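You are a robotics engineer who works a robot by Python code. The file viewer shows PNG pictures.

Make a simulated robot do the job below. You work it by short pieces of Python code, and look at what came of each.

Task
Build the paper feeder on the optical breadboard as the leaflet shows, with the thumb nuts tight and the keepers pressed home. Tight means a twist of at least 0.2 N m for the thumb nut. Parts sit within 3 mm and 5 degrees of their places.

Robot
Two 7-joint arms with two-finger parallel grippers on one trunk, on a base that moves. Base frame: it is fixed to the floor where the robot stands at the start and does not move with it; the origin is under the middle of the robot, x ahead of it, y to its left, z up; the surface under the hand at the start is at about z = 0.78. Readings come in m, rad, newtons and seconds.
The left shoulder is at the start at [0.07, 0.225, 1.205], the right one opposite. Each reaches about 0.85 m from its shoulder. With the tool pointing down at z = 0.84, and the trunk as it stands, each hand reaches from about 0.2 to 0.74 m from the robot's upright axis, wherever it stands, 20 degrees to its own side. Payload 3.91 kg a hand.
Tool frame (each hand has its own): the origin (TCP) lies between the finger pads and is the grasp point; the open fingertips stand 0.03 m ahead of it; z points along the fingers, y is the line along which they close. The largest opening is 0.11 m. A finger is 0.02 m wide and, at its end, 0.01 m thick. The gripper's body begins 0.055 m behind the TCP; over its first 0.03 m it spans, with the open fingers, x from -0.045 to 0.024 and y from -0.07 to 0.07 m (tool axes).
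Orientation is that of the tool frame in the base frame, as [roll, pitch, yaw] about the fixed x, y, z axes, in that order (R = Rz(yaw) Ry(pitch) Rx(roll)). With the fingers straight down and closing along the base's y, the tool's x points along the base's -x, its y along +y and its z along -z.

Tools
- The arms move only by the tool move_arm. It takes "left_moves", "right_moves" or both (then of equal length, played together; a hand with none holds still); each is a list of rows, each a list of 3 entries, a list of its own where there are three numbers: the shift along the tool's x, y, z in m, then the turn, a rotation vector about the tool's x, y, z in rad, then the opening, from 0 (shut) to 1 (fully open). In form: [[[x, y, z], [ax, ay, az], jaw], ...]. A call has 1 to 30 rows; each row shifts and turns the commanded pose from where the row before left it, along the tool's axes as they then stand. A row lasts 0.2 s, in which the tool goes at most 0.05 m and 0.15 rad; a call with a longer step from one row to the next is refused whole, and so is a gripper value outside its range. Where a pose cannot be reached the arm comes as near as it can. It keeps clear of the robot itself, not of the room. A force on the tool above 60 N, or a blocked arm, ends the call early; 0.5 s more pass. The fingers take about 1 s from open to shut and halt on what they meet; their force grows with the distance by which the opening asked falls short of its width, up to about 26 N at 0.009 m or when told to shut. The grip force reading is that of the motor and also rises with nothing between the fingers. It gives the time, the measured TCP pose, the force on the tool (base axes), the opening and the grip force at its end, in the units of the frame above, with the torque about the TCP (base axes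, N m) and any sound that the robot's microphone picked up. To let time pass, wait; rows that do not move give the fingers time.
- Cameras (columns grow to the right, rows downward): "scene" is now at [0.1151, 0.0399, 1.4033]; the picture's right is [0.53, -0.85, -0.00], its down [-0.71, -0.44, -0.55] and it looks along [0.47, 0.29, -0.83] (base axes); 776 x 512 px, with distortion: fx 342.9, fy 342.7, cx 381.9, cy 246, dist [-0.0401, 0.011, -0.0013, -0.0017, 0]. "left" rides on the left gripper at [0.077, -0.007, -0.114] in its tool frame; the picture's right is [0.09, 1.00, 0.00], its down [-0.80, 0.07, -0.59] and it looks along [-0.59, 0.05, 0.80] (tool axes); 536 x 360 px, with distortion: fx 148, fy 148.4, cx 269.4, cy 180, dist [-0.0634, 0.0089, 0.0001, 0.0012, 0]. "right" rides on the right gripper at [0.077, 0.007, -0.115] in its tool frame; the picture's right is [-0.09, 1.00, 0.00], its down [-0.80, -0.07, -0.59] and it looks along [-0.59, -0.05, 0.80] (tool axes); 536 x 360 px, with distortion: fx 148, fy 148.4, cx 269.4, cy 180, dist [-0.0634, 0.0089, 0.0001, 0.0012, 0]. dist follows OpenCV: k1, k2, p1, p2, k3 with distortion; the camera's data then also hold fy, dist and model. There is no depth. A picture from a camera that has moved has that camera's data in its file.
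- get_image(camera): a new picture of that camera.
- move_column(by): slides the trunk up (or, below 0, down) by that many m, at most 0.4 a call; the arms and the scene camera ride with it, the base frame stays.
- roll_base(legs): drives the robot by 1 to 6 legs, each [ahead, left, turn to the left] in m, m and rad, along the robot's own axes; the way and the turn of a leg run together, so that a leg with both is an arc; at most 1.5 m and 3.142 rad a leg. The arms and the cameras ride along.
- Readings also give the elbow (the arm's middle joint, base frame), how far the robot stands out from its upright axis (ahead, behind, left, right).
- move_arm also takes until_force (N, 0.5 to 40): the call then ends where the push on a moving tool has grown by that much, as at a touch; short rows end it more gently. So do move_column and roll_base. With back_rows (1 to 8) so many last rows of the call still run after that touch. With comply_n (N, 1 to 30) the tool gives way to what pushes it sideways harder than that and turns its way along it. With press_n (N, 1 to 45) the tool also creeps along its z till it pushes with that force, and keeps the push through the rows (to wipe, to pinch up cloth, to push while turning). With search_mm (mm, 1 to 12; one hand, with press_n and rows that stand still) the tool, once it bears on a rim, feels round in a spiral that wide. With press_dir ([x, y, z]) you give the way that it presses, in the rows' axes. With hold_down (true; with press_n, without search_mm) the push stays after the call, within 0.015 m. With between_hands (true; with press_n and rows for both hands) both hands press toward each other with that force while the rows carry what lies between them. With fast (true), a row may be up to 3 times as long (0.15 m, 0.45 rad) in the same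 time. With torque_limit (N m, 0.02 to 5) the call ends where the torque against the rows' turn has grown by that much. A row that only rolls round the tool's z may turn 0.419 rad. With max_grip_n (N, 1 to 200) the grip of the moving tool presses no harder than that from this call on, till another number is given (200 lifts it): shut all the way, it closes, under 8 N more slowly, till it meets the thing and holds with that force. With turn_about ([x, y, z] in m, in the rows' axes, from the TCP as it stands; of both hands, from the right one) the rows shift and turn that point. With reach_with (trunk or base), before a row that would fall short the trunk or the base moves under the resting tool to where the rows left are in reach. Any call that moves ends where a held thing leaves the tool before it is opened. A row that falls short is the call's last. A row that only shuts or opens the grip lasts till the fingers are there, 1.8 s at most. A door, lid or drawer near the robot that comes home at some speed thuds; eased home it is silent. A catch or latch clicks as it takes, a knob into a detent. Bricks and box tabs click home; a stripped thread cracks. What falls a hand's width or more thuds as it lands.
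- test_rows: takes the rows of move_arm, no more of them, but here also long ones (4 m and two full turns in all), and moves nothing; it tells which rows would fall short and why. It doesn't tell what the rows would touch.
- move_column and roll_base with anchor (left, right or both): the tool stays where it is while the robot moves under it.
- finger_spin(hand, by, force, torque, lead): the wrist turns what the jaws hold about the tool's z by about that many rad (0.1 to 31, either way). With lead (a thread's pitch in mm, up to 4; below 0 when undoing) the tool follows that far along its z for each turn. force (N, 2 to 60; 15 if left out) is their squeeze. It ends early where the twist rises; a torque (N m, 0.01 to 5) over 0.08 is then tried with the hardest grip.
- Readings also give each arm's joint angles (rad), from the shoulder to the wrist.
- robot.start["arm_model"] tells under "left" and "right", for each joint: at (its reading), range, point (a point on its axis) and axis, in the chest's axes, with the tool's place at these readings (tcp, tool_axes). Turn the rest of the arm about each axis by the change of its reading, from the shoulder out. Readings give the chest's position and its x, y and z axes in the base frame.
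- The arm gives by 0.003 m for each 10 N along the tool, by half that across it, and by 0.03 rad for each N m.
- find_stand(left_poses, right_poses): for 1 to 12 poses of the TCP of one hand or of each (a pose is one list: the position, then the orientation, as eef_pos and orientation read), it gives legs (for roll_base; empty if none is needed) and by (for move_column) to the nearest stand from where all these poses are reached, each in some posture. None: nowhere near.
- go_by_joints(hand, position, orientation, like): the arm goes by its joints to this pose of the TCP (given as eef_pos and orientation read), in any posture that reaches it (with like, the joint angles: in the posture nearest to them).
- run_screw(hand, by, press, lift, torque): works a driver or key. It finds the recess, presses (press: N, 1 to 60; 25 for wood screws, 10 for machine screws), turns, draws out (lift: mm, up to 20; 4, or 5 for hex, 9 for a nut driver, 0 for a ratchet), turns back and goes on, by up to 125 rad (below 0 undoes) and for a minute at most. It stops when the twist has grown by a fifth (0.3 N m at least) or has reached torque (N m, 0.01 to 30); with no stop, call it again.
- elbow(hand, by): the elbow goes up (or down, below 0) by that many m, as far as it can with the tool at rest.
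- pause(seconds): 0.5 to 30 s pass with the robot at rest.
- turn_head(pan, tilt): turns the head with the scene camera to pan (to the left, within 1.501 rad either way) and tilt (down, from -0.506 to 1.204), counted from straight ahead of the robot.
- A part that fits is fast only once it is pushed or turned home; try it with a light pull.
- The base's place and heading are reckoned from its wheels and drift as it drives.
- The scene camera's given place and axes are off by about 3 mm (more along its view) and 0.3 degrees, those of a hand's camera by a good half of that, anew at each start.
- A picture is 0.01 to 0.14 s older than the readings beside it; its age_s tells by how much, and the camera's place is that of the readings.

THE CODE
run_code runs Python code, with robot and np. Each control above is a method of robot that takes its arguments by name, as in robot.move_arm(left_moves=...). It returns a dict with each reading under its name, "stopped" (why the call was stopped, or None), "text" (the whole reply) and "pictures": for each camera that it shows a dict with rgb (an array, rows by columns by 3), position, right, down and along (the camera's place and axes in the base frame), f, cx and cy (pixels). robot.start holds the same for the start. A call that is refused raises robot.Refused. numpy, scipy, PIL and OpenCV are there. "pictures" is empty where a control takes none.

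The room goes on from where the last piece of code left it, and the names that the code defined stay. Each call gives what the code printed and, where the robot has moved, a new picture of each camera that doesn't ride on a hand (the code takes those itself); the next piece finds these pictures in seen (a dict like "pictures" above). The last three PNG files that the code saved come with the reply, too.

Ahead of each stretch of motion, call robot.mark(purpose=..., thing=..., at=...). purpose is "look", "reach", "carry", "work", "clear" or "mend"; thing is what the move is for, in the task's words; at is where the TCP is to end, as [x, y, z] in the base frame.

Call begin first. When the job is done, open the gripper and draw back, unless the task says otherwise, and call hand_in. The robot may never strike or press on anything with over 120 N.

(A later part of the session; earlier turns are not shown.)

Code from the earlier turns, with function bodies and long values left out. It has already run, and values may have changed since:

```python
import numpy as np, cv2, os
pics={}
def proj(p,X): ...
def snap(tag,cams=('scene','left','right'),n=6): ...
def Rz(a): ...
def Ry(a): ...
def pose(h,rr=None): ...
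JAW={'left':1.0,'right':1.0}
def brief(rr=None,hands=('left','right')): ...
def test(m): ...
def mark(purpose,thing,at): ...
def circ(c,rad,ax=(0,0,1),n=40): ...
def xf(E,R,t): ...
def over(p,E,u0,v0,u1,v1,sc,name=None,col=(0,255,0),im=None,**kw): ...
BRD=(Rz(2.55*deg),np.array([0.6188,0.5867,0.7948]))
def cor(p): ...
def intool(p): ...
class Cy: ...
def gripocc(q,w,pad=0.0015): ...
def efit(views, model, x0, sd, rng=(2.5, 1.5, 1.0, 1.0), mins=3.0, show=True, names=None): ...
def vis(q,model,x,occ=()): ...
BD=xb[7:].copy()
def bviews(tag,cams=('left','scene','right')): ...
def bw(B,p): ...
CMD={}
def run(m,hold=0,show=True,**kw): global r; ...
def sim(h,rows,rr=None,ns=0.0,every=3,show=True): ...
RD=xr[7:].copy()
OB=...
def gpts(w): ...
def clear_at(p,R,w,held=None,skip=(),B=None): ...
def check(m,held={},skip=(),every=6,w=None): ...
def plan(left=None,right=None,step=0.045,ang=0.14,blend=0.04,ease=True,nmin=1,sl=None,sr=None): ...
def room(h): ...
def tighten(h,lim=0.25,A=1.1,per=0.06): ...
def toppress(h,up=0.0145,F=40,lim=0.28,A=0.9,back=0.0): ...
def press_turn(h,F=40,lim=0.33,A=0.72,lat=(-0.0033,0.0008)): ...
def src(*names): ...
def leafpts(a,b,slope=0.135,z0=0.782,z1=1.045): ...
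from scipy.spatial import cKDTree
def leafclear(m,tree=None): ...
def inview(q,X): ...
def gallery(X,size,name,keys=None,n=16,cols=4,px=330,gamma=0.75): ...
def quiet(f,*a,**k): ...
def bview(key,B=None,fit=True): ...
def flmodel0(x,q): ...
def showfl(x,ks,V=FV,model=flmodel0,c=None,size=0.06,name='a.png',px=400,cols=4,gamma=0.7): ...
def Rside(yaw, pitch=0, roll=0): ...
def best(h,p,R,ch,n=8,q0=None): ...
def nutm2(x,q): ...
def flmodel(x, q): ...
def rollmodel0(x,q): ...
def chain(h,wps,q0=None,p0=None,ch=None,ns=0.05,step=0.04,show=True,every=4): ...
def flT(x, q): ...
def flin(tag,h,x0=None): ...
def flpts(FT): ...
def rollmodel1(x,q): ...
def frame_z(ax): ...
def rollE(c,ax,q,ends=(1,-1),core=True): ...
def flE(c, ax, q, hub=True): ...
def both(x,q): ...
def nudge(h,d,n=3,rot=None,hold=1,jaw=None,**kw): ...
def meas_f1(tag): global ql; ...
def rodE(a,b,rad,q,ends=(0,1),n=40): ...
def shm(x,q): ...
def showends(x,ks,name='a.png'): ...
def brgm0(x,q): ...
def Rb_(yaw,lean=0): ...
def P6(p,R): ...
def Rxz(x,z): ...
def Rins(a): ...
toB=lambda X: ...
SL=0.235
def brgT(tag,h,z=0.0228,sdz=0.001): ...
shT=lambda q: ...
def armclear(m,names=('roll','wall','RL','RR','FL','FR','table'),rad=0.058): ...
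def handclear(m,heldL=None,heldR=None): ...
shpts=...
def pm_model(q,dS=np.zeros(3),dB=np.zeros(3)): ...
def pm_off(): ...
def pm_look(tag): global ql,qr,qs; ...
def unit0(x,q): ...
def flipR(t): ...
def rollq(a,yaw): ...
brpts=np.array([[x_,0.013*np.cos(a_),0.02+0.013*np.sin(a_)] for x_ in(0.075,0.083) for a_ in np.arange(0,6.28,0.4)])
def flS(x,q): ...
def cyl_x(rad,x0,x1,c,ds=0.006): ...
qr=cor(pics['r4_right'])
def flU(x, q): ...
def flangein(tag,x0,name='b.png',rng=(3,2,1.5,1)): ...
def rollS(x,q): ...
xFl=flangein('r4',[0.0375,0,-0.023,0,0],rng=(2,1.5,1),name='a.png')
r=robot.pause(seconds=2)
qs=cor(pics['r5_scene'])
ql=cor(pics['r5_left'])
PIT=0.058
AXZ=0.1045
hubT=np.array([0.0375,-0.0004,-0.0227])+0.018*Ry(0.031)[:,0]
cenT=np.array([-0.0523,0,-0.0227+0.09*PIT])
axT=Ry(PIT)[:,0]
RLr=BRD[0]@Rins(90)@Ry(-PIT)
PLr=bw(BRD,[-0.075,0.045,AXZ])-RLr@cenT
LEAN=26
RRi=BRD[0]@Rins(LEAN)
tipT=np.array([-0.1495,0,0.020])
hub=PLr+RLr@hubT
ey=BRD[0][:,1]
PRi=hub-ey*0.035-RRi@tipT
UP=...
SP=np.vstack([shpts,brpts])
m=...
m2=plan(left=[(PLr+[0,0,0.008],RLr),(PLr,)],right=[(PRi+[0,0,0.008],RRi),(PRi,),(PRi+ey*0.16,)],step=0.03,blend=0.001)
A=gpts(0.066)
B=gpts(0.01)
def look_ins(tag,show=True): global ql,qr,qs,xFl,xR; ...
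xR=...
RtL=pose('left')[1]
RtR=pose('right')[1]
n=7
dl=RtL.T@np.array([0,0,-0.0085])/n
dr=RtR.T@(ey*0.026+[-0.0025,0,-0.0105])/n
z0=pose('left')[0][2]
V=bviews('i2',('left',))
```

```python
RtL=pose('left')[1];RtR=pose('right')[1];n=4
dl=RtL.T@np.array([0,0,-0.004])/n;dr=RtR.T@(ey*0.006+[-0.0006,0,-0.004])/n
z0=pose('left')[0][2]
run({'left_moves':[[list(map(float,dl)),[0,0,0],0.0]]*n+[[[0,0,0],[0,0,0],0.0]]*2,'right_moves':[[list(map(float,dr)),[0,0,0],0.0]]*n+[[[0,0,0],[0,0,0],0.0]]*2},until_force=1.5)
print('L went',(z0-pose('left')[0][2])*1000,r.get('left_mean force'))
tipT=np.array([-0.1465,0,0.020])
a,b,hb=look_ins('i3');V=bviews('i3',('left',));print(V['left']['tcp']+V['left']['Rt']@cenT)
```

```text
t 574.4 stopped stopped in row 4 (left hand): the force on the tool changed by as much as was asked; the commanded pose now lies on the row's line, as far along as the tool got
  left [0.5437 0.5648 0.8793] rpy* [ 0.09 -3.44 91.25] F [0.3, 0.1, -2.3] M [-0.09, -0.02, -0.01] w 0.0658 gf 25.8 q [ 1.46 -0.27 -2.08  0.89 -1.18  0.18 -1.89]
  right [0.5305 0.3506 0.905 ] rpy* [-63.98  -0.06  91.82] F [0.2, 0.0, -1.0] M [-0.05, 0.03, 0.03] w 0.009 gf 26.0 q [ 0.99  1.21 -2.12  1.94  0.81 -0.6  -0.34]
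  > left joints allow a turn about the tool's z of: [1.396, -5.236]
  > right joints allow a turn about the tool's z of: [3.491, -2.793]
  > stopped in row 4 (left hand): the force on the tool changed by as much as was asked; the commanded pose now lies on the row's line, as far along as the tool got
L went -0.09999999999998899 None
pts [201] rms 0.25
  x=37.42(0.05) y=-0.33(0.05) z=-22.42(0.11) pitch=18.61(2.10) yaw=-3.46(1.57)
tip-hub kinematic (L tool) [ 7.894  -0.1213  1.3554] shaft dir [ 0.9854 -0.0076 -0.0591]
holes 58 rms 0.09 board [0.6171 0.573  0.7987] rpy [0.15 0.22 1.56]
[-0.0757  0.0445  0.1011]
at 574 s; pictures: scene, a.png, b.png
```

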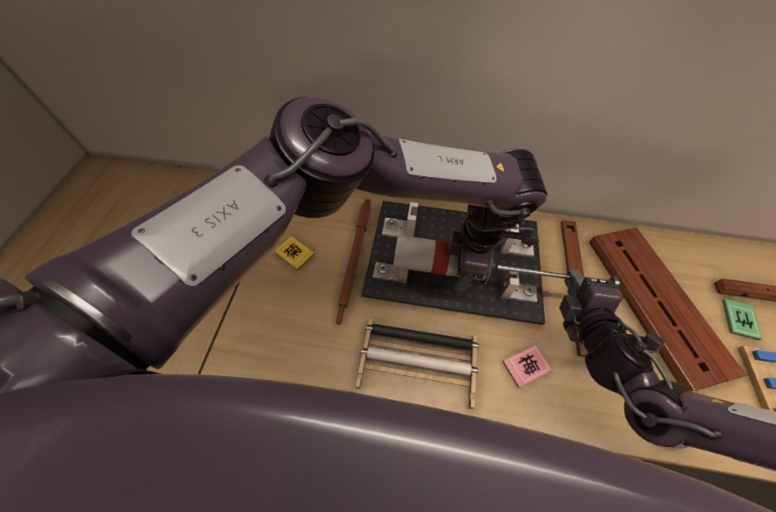

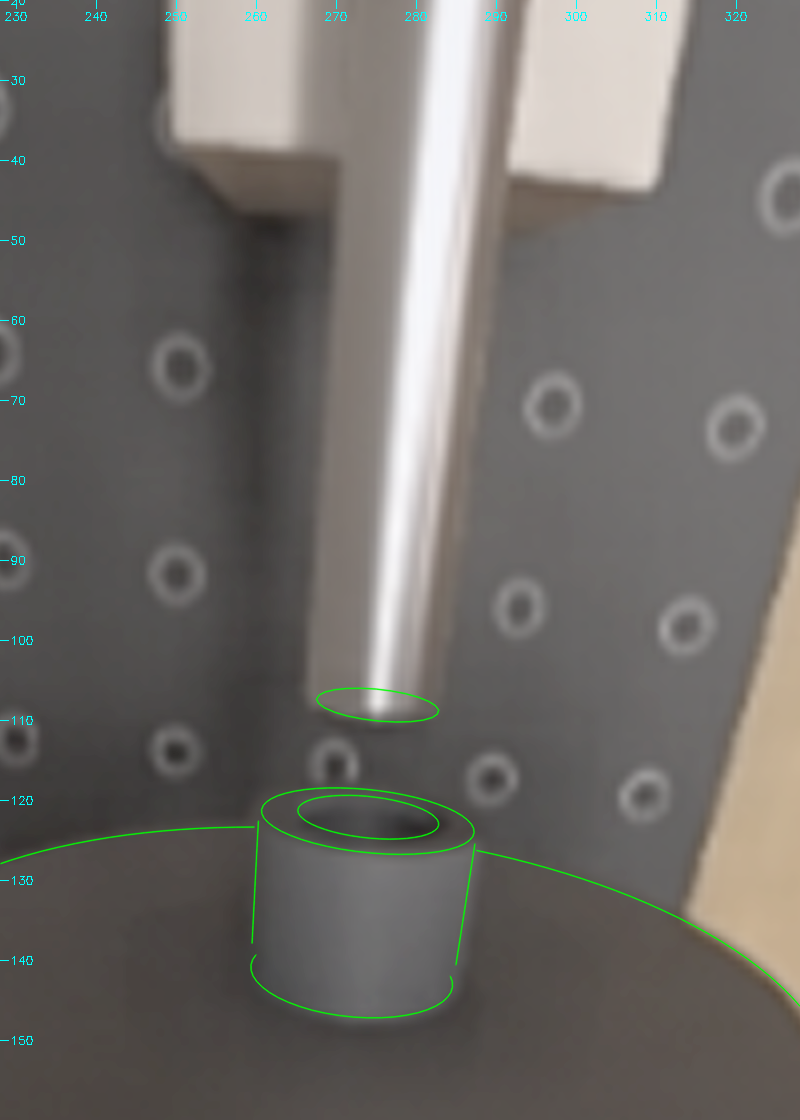

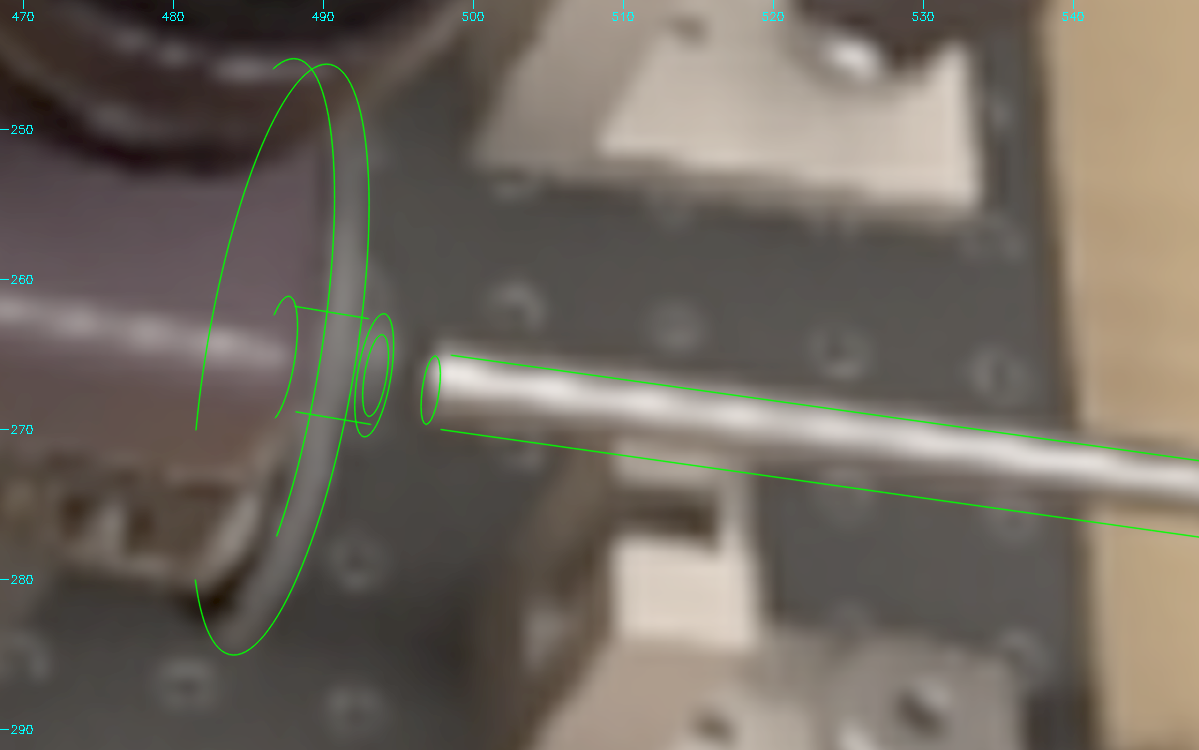

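```python
a,b,hb=look_ins('i4')
brief()
print(JAW,xFl)
from PIL import Image
Image.fromarray(pics['i4_scene']['rgb']).resize((1552,1024),Image.LANCZOS).save('c.png')
```

```text
pts [197] rms 0.24
  x=37.41(0.05) y=-0.33(0.05) z=-22.43(0.11) pitch=17.96(2.13) yaw=-3.32(1.61)
tip-hub kinematic (L tool) [ 7.9016 -0.1223  1.3594] shaft dir [ 0.9854 -0.0076 -0.0591]
t 574.4 stopped stopped in row 4 (left hand): the force on the tool changed by as much as was asked; the commanded pose now lies on the row's line, as far along as the tool got
  left [0.5437 0.5648 0.8793] rpy* [ 0.09 -3.44 91.25] F [0.3, 0.1, -2.3] M [-0.09, -0.02, -0.01] w 0.0658 gf 25.8 q [ 1.46 -0.27 -2.08  0.89 -1.18  0.18 -1.89]
  right [0.5305 0.3506 0.905 ] rpy* [-63.98  -0.06  91.82] F [0.2, 0.0, -1.0] M [-0.05, 0.03, 0.03] w 0.009 gf 26.0 q [ 0.99  1.21 -2.12  1.94  0.81 -0.6  -0.34]
  > left joints allow a turn about the tool's z of: [1.396, -5.236]
  > right joints allow a turn about the tool's z of: [3.491, -2.793]
  > stopped in row 4 (left hand): the force on the tool changed by as much as was asked; the commanded pose now lies on the row's line, as far along as the tool got
{'left': 0.0, 'right': 0.0} [ 0.0374 -0.0003 -0.0224  0.018  -0.0033]
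at 574 s; pictures: a.png, b.png, c.png
```

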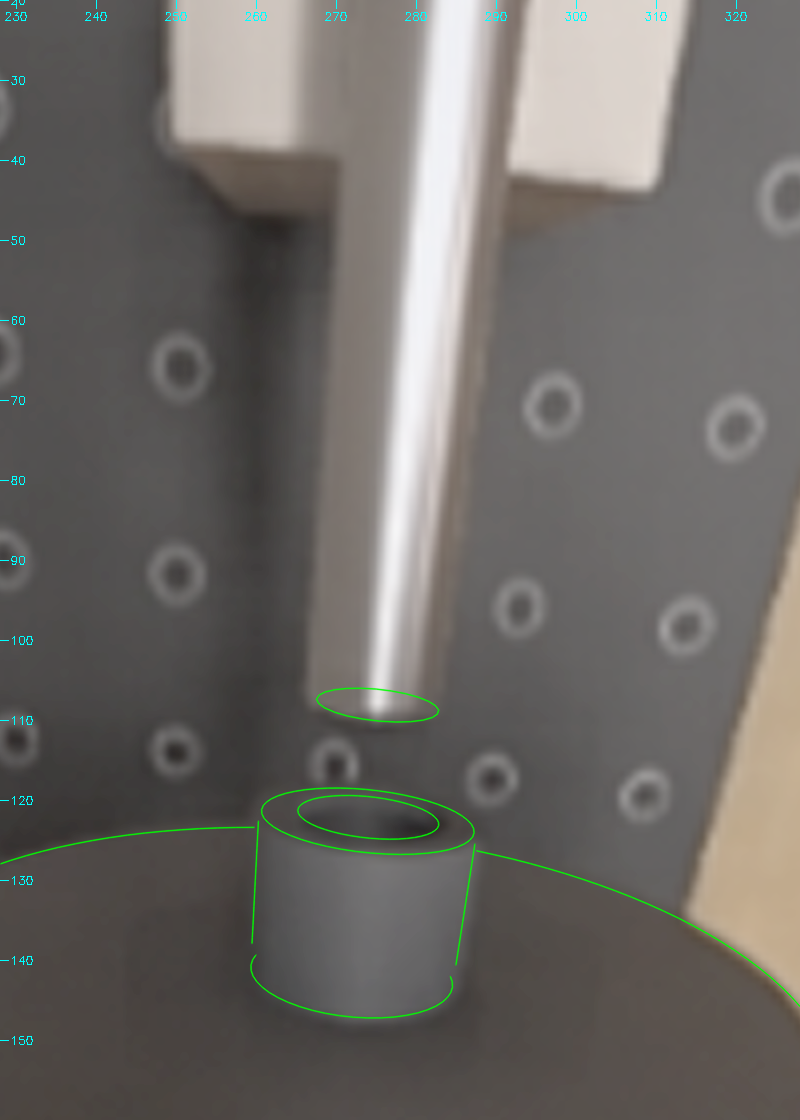

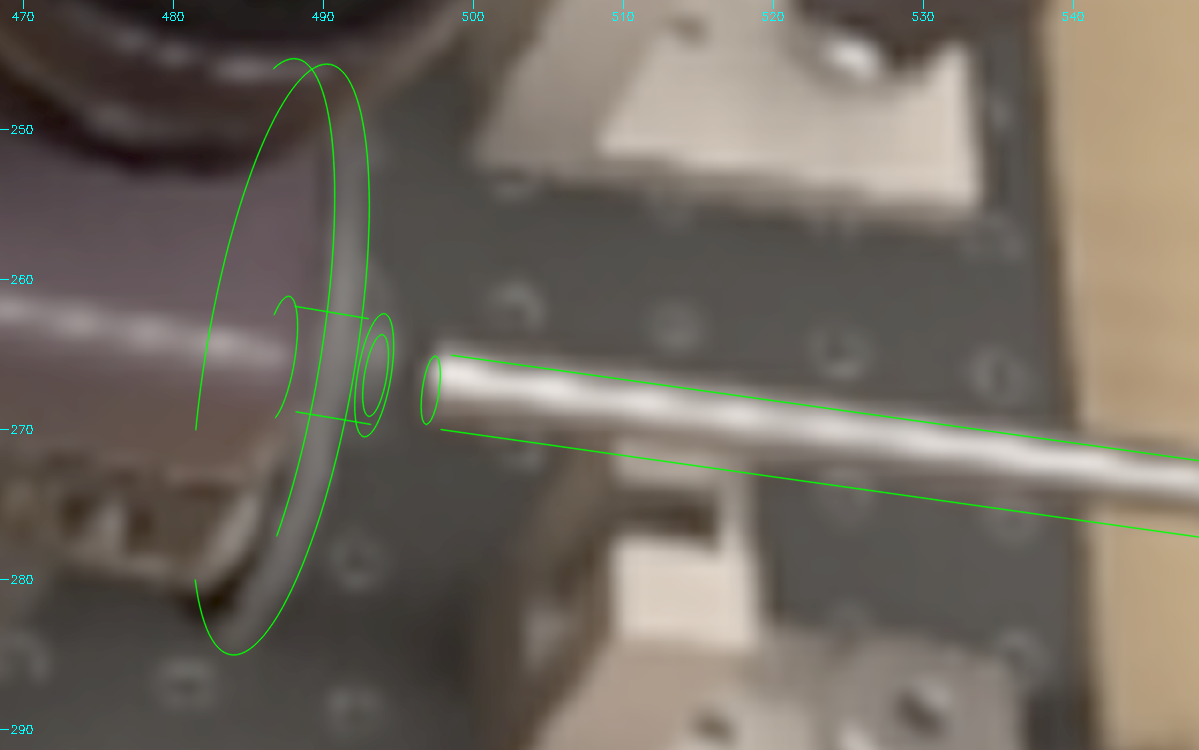

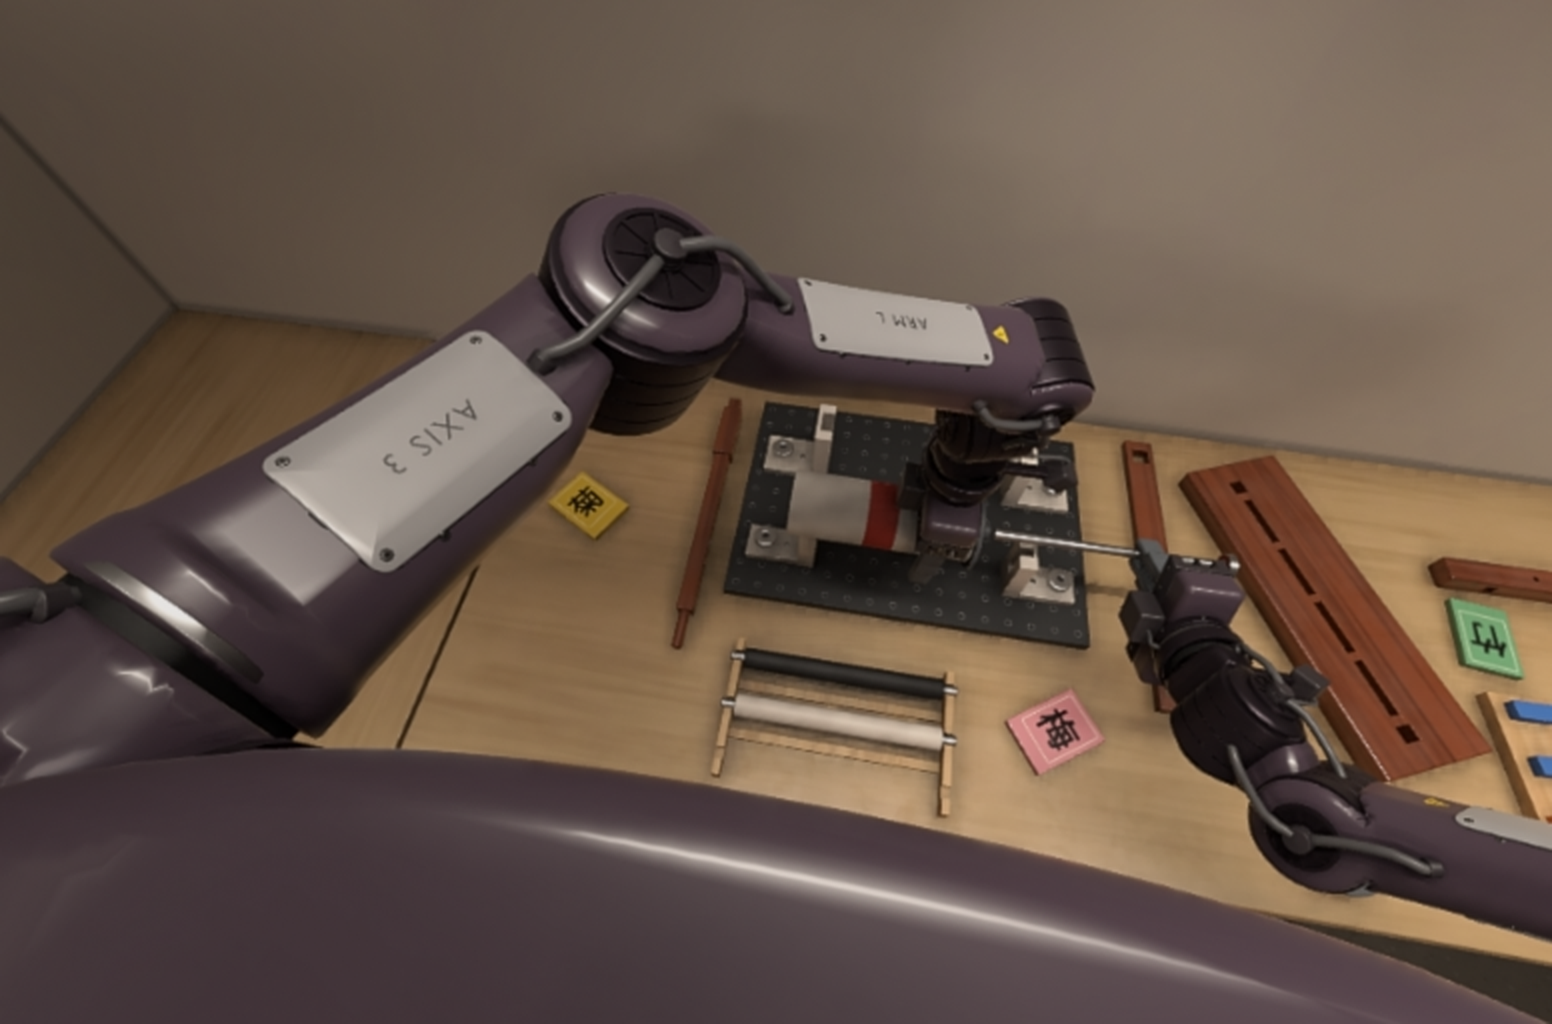

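```python
pR,RR=pose('right');pL,RL=pose('left')
dS=-RR[:,0];print('shaft dir world',dS,'ey',ey)
CMD['right']=pose('right')
mark('work','shaft into flange and roll',pR+dS*0.125)
d1=RR.T@(dS*0.004+np.array([0,0,0.0008]));d2=RR.T@(dS*0.0025)
rows=[[list(map(float,d1)),[0,0,0],0.0]]+[[list(map(float,d2)),[0,0,0],0.0]]*6
run({'right_moves':rows},hold=1,until_force=3)
brief(hands=('left',))
a,b,hb=look_ins('i5')
```

```text
shaft dir world [-0.0318  0.9995  0.001 ] ey [-0.0276  0.9996  0.    ]
t 576.0 stopped stopped in row 5 (right hand): the force on the tool changed by as much as was asked; the commanded pose now lies on the row's line, as far along as the tool got
  right [0.5304 0.3584 0.9065] rpy* [-63.92  -0.17  91.54] F [-0.6, -0.6, -2.1] M [-0.06, 0.02, -0.03] w 0.009 gf 25.7 q [ 0.98  1.19 -2.11  1.94  0.82 -0.62 -0.36]
  > right joints allow a turn about the tool's z of: [3.491, -2.793]
  > stopped in row 5 (right hand): the force on the tool changed by as much as was asked; the commanded pose now lies on the row's line, as far along as the tool got
t 576.0 stopped stopped in row 5 (right hand): the force on the tool changed by as much as was asked; the commanded pose now lies on the row's line, as far along as the tool got
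  left [0.5432 0.5653 0.8795] rpy* [ 0.09 -3.44 91.25] F [-0.4, 1.0, -1.9] M [-0.09, 0.01, -0.02] w 0.0658 gf 26.5 q [ 1.46 -0.26 -2.07  0.9  -1.18  0.18 -1.89]
  > right joints allow a turn about the tool's z of: [3.491, -2.793]
  > stopped in row 5 (right hand): the force on the tool changed by as much as was asked; the commanded pose now lies on the row's line, as far along as the tool got
pts [208] rms 0.27
  x=37.10(0.06) y=-0.37(0.05) z=-22.41(0.12) pitch=26.75(2.21) yaw=-1.25(1.63)
tip-hub kinematic (L tool) [ 0.5184 -0.8305  2.9847] shaft dir [ 0.9854 -0.0048 -0.0605]
at 576 s; pictures: scene, a.png, b.png
```

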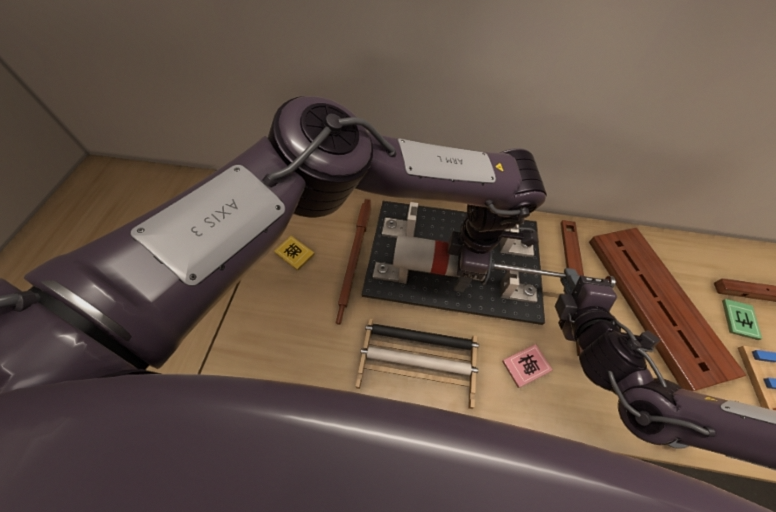

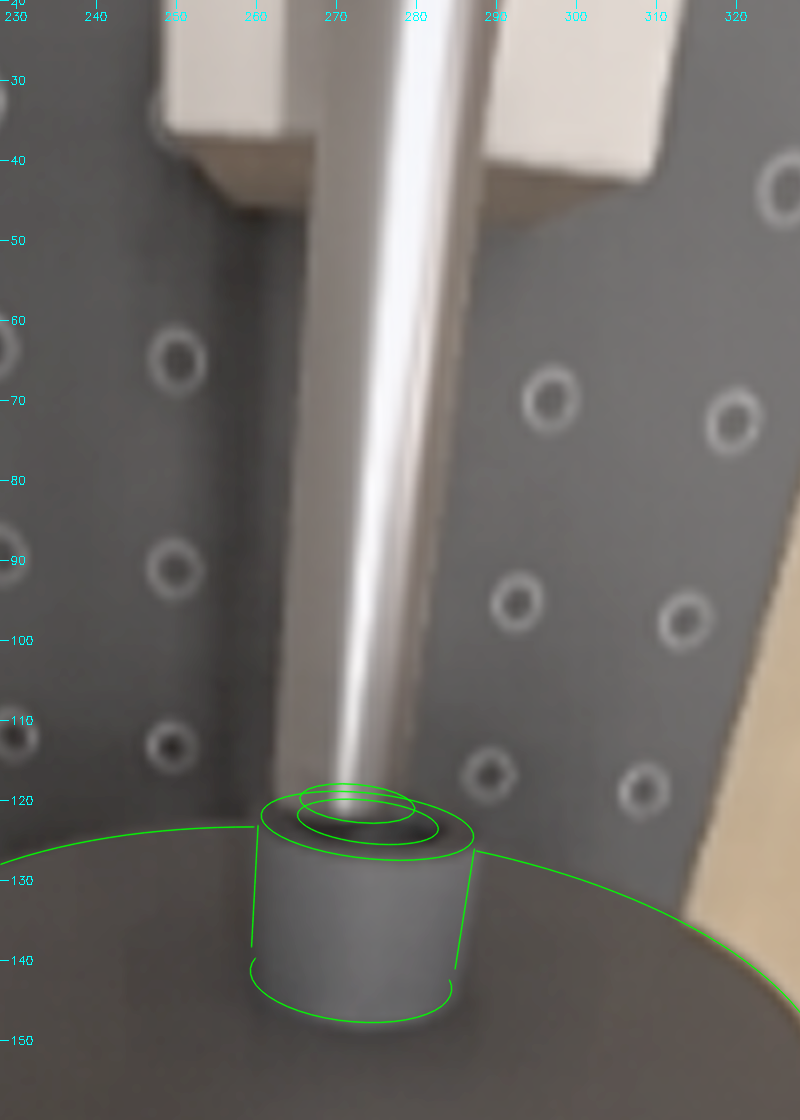

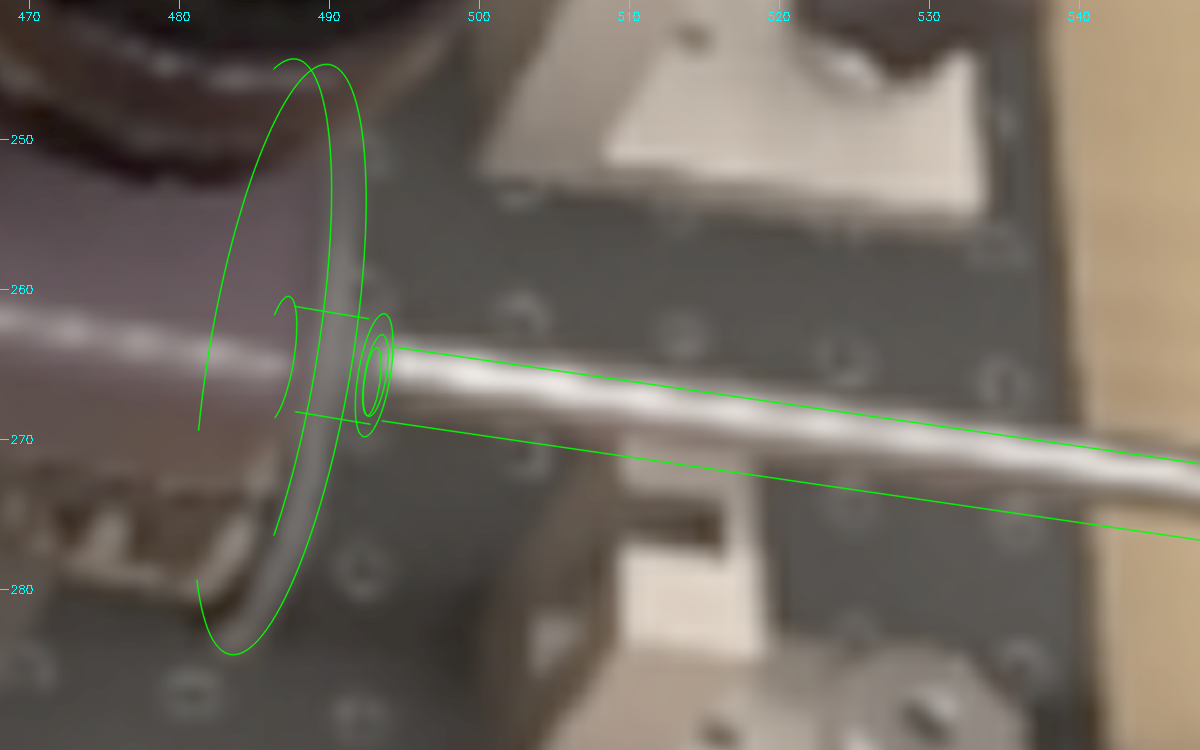

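```python
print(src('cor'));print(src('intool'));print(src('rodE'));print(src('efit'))
for tg in('i4','i5'):
    rd=pics[tg+'_left']['read'];pR,RR=pose('right',rd);pL,RL=pose('left',rd)
    print(tg,'tip',pR+RR@tipT,'hub',pL+RL@hb,'diff mm',(pR+RR@tipT-pL-RL@hb)*1000)
    print('  cor tcp',cor(pics[tg+'_right'])['tcp']-pR,cor(pics[tg+'_left'])['tcp']-pL)
qr=cor(pics['i5_right']);ql=cor(pics['i5_left'])
hw=ql['tcp']+ql['Rt']@hb;u,v=proj(qr,hw)[0];print(u,v)
over(qr,xf(vis(intool(pics['i5_left']),flU,xFl),ql['Rt'],ql['tcp'])+rodE(qr['tcp']+qr['Rt']@tipT,qr['tcp']+qr['Rt']@[0.0855,0,0.02],0.005,qr)[0],u-50,v-45,u+50,v+35,12,gamma=0.6,name='a.png')
```

```text
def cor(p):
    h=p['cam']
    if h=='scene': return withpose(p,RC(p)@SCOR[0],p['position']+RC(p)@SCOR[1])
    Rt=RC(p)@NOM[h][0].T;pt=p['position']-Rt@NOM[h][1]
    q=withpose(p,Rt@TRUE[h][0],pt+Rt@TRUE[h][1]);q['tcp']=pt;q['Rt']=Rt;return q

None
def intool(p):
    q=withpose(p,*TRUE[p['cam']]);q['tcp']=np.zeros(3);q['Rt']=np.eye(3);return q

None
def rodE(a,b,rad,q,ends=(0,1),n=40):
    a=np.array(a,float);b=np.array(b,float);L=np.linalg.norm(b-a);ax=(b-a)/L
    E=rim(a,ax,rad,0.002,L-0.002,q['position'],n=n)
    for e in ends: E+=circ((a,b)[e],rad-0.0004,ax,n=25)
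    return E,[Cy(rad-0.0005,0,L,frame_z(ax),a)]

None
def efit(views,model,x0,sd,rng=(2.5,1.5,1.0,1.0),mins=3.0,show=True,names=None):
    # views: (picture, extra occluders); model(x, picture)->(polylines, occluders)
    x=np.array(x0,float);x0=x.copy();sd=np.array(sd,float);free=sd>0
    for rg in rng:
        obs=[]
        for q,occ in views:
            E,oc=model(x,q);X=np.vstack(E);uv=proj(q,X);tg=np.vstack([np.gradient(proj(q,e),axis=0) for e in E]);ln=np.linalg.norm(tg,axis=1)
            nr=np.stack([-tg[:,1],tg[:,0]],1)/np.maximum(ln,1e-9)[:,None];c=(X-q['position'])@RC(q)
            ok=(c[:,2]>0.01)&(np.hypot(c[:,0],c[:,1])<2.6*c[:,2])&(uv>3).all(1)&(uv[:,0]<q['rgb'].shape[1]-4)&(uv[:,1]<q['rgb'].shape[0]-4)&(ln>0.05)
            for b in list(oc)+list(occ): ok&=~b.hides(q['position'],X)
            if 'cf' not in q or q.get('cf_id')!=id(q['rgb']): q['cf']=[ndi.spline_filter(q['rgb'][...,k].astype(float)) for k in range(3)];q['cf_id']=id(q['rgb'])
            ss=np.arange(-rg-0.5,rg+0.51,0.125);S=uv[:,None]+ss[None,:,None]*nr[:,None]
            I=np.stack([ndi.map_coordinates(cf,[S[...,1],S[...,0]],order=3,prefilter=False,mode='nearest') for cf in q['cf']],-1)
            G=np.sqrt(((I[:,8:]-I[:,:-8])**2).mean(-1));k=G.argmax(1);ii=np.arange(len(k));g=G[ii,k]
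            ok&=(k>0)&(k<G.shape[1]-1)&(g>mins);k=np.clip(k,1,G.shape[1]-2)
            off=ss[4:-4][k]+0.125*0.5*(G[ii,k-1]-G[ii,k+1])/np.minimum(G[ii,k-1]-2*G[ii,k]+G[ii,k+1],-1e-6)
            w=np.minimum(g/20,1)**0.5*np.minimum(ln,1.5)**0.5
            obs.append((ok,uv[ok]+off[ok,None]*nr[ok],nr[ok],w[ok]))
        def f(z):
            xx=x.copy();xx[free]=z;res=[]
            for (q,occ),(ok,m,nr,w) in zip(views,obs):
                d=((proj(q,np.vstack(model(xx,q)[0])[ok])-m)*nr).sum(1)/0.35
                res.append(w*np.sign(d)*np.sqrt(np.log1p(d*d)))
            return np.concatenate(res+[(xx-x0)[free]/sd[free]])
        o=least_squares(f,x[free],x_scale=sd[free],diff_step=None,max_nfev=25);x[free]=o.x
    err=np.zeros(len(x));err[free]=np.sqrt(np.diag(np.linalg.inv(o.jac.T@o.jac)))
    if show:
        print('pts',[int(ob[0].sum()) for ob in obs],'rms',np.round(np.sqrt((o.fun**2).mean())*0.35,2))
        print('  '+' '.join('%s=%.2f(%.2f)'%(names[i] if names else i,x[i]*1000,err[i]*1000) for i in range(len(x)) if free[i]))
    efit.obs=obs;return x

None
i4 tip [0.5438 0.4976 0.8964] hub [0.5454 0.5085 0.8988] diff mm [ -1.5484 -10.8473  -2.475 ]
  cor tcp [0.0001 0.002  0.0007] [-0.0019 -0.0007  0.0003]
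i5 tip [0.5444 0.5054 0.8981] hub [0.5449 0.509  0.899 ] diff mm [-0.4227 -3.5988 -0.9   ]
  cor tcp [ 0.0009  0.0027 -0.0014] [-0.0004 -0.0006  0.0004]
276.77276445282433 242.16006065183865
at 576 s; pictures: a.png
```

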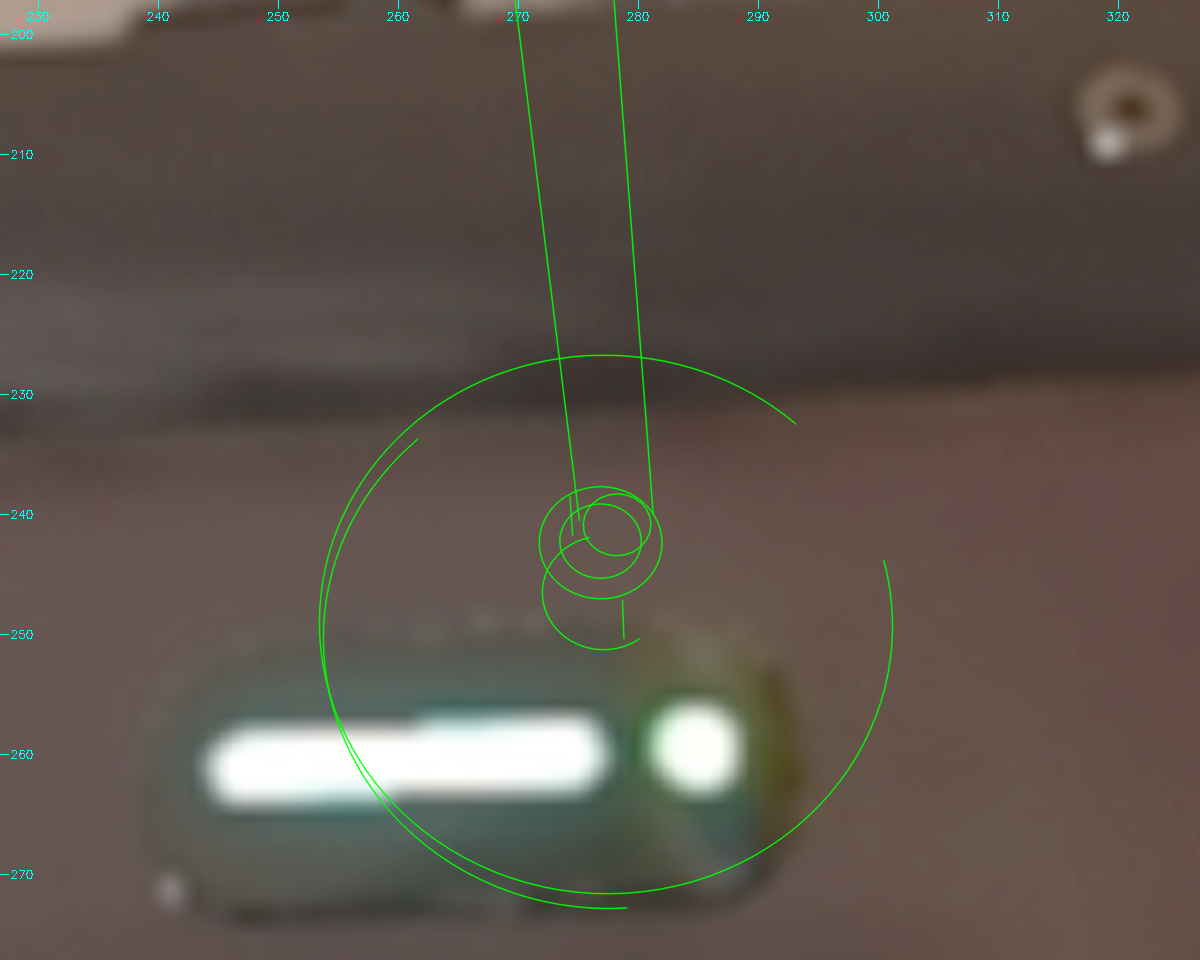

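```python
def shfit(tag,x0=None,show=True,scene=True):
    qq=intool(pics[tag+'_left']);rd=pics[tag+'_left']['read'];pR,RR=pose('right',rd);pL,RL=pose('left',rd)
    d=RL.T@RR[:,0];hb=xFl[:3]+0.018*Ry(xFl[3])@Rz(xFl[4])@[1,0,0]
    def M(x,q):
        a=hb+x[:3];dd=Rz(x[3])@d
        return rodE(a,a+dd*0.06,0.005,q,ends=(),n=60)
    x=efit([(qq,[])],M,[0.0,-0.0015,0.0,0.0] if x0 is None else x0,[0,0.003,0.003,0.02],names=['dx','dy','dz','yaw'],mins=2)
    if show:
        over(qq,vis(qq,flU,xFl)+M(x,qq)[0]+circ(hb+x[:3],0.004,d,n=25)+circ(hb+x[:3]+0.001*d,0.005,d,n=25),250,100,300,135,20,gamma=0.6,name='a.png')
        over(qq,[],250,100,300,135,20,gamma=0.6,name='b.png')
    return x
x4=shfit('i4',[0.008,0,0,0],show=False);x5=shfit('i5')
```

```text
pts [82] rms 0.14
  dy=-0.49(0.05) dz=0.99(0.44) yaw=-2.76(1.99)
pts [102] rms 0.19
  dy=-2.39(0.04) dz=0.45(0.38) yaw=2.27(1.51)
at 576 s; pictures: a.png, b.png
```

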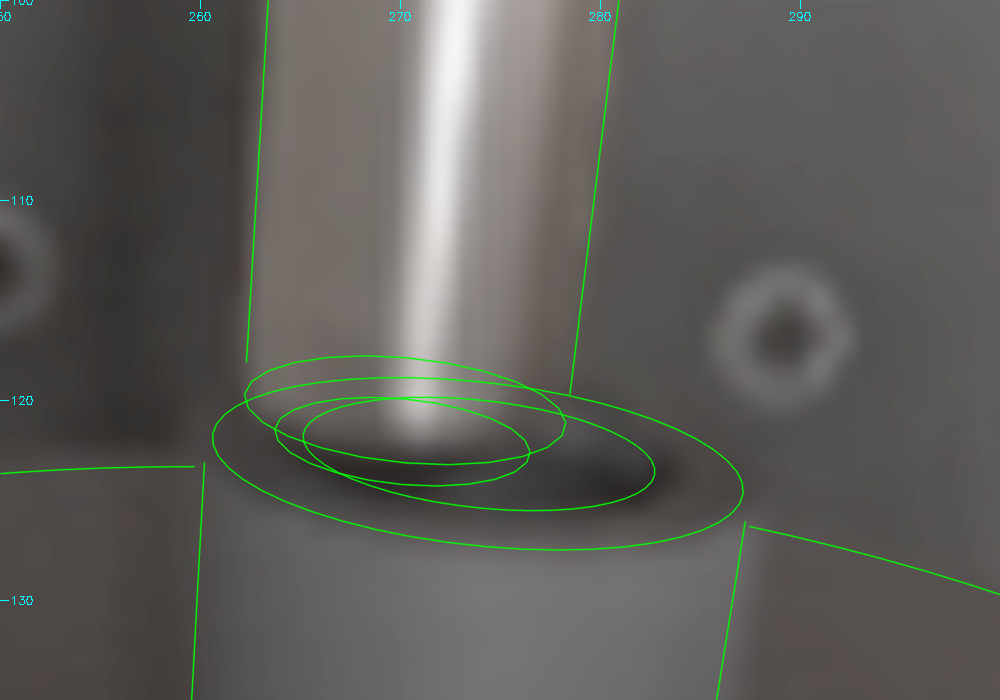

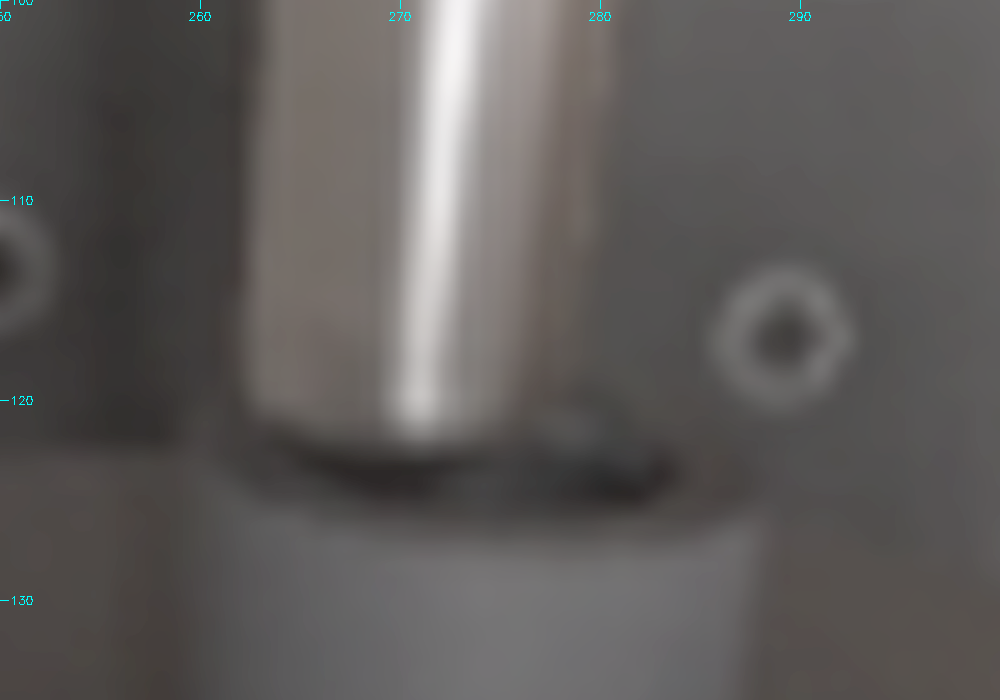

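```python
pL,RL=pose('left')
nudge('right',RL@np.array([0,0.0023,-0.0002]),n=2,hold=2)
a,b,hb=look_ins('i6',show=False);x6=shfit('i6',[0,0,0,0])
```

```text
meas-cmd right [ 0.9  1.2 -1.6] [0. 0. 0.]
t 576.8 stopped None
  right [0.529  0.3595 0.9051] rpy* [-63.92  -0.17  91.54] F [0.6, 0.8, -1.8] M [-0.04, 0.06, -0.03] w 0.009 gf 26.2 q [ 0.98  1.19 -2.11  1.95  0.83 -0.62 -0.36]
  > right joints allow a turn about the tool's z of: [3.491, -2.793]
pts [217] rms 0.25
  x=36.77(0.05) y=-0.33(0.05) z=-22.82(0.11) pitch=4.40(2.34) yaw=-4.00(1.99)
tip-hub kinematic (L tool) [2.8527 1.9227 2.392 ] shaft dir [ 0.9853 -0.0063 -0.0621]
pts [101] rms 0.18
  dy=-0.03(0.05) dz=1.08(0.40) yaw=-0.57(1.50)
at 577 s; pictures: scene, a.png, b.png
```

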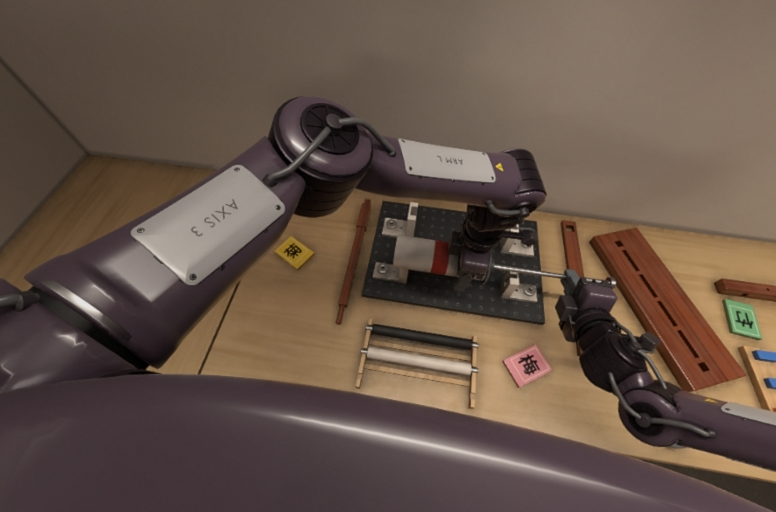

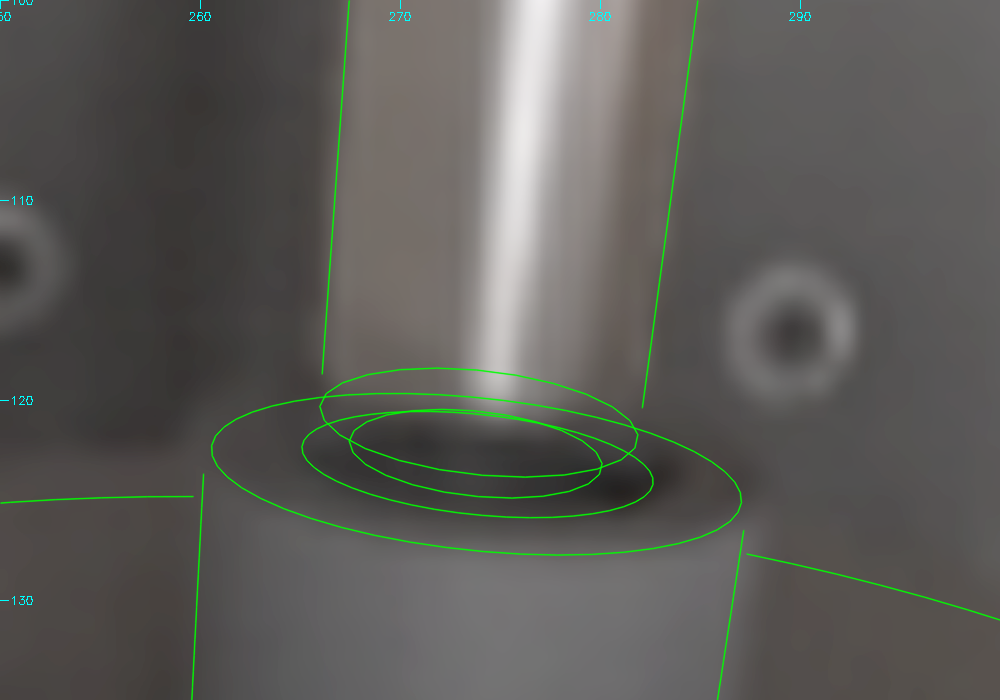

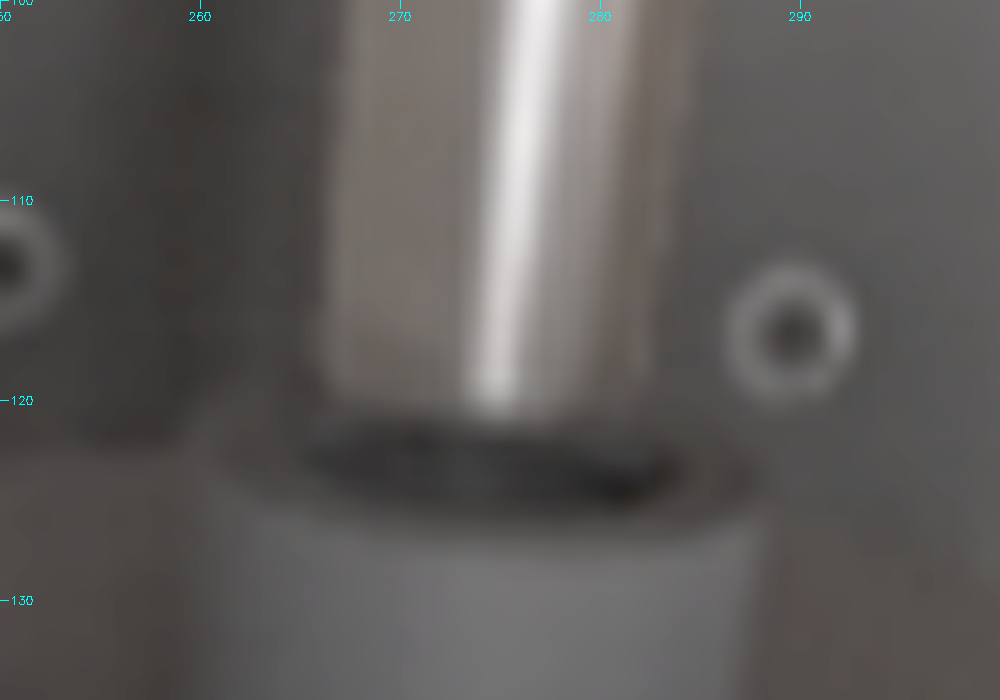

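```python
pR,RR=pose('right');dS=-RR[:,0]
d1=RR.T@(dS*0.001+np.array([0,0,0.0005]));d2=RR.T@(dS*0.002)
rows=[[list(map(float,d1)),[0,0,0],0.0]]+[[list(map(float,d2)),[0,0,0],0.0]]*7
run({'right_moves':rows},hold=2,until_force=4)
brief(hands=('left',))
a,b,hb=look_ins('i7',show=False);x7=shfit('i7',[0,0,0,0])
```

```text
meas-cmd right [ 0.4 -0.8  0.5] [-0.11 -0.17 -0.  ]
t 579.0 stopped None
  right [0.5281 0.3725 0.9077] rpy* [-64.09  -0.06  91.54] F [0.7, -0.7, -0.1] M [0.14, 0.04, -0.16] w 0.009 gf 26.1 q [ 0.96  1.16 -2.1   1.95  0.86 -0.65 -0.39]
  > right joints allow a turn about the tool's z of: [3.491, -2.793]
t 579.0 stopped None
  left [0.5431 0.5658 0.879 ] rpy* [ 0.15 -3.55 91.13] F [-0.4, 1.0, -4.3] M [0.0, -0.01, -0.03] w 0.0658 gf 25.8 q [ 1.46 -0.26 -2.08  0.9  -1.18  0.18 -1.89]
  > right joints allow a turn about the tool's z of: [3.491, -2.793]
pts [180] rms 0.22
  x=37.69(0.07) y=0.22(0.06) z=-21.50(0.15) pitch=25.96(2.55) yaw=7.63(1.64)
tip-hub kinematic (L tool) [-11.866    0.8543   1.3677] shaft dir [ 0.9853 -0.0056 -0.0622]
pts [104] rms 0.2
  dy=-0.46(0.05) dz=-1.35(0.35) yaw=1.87(1.37)
at 579 s; pictures: scene, a.png, b.png
```

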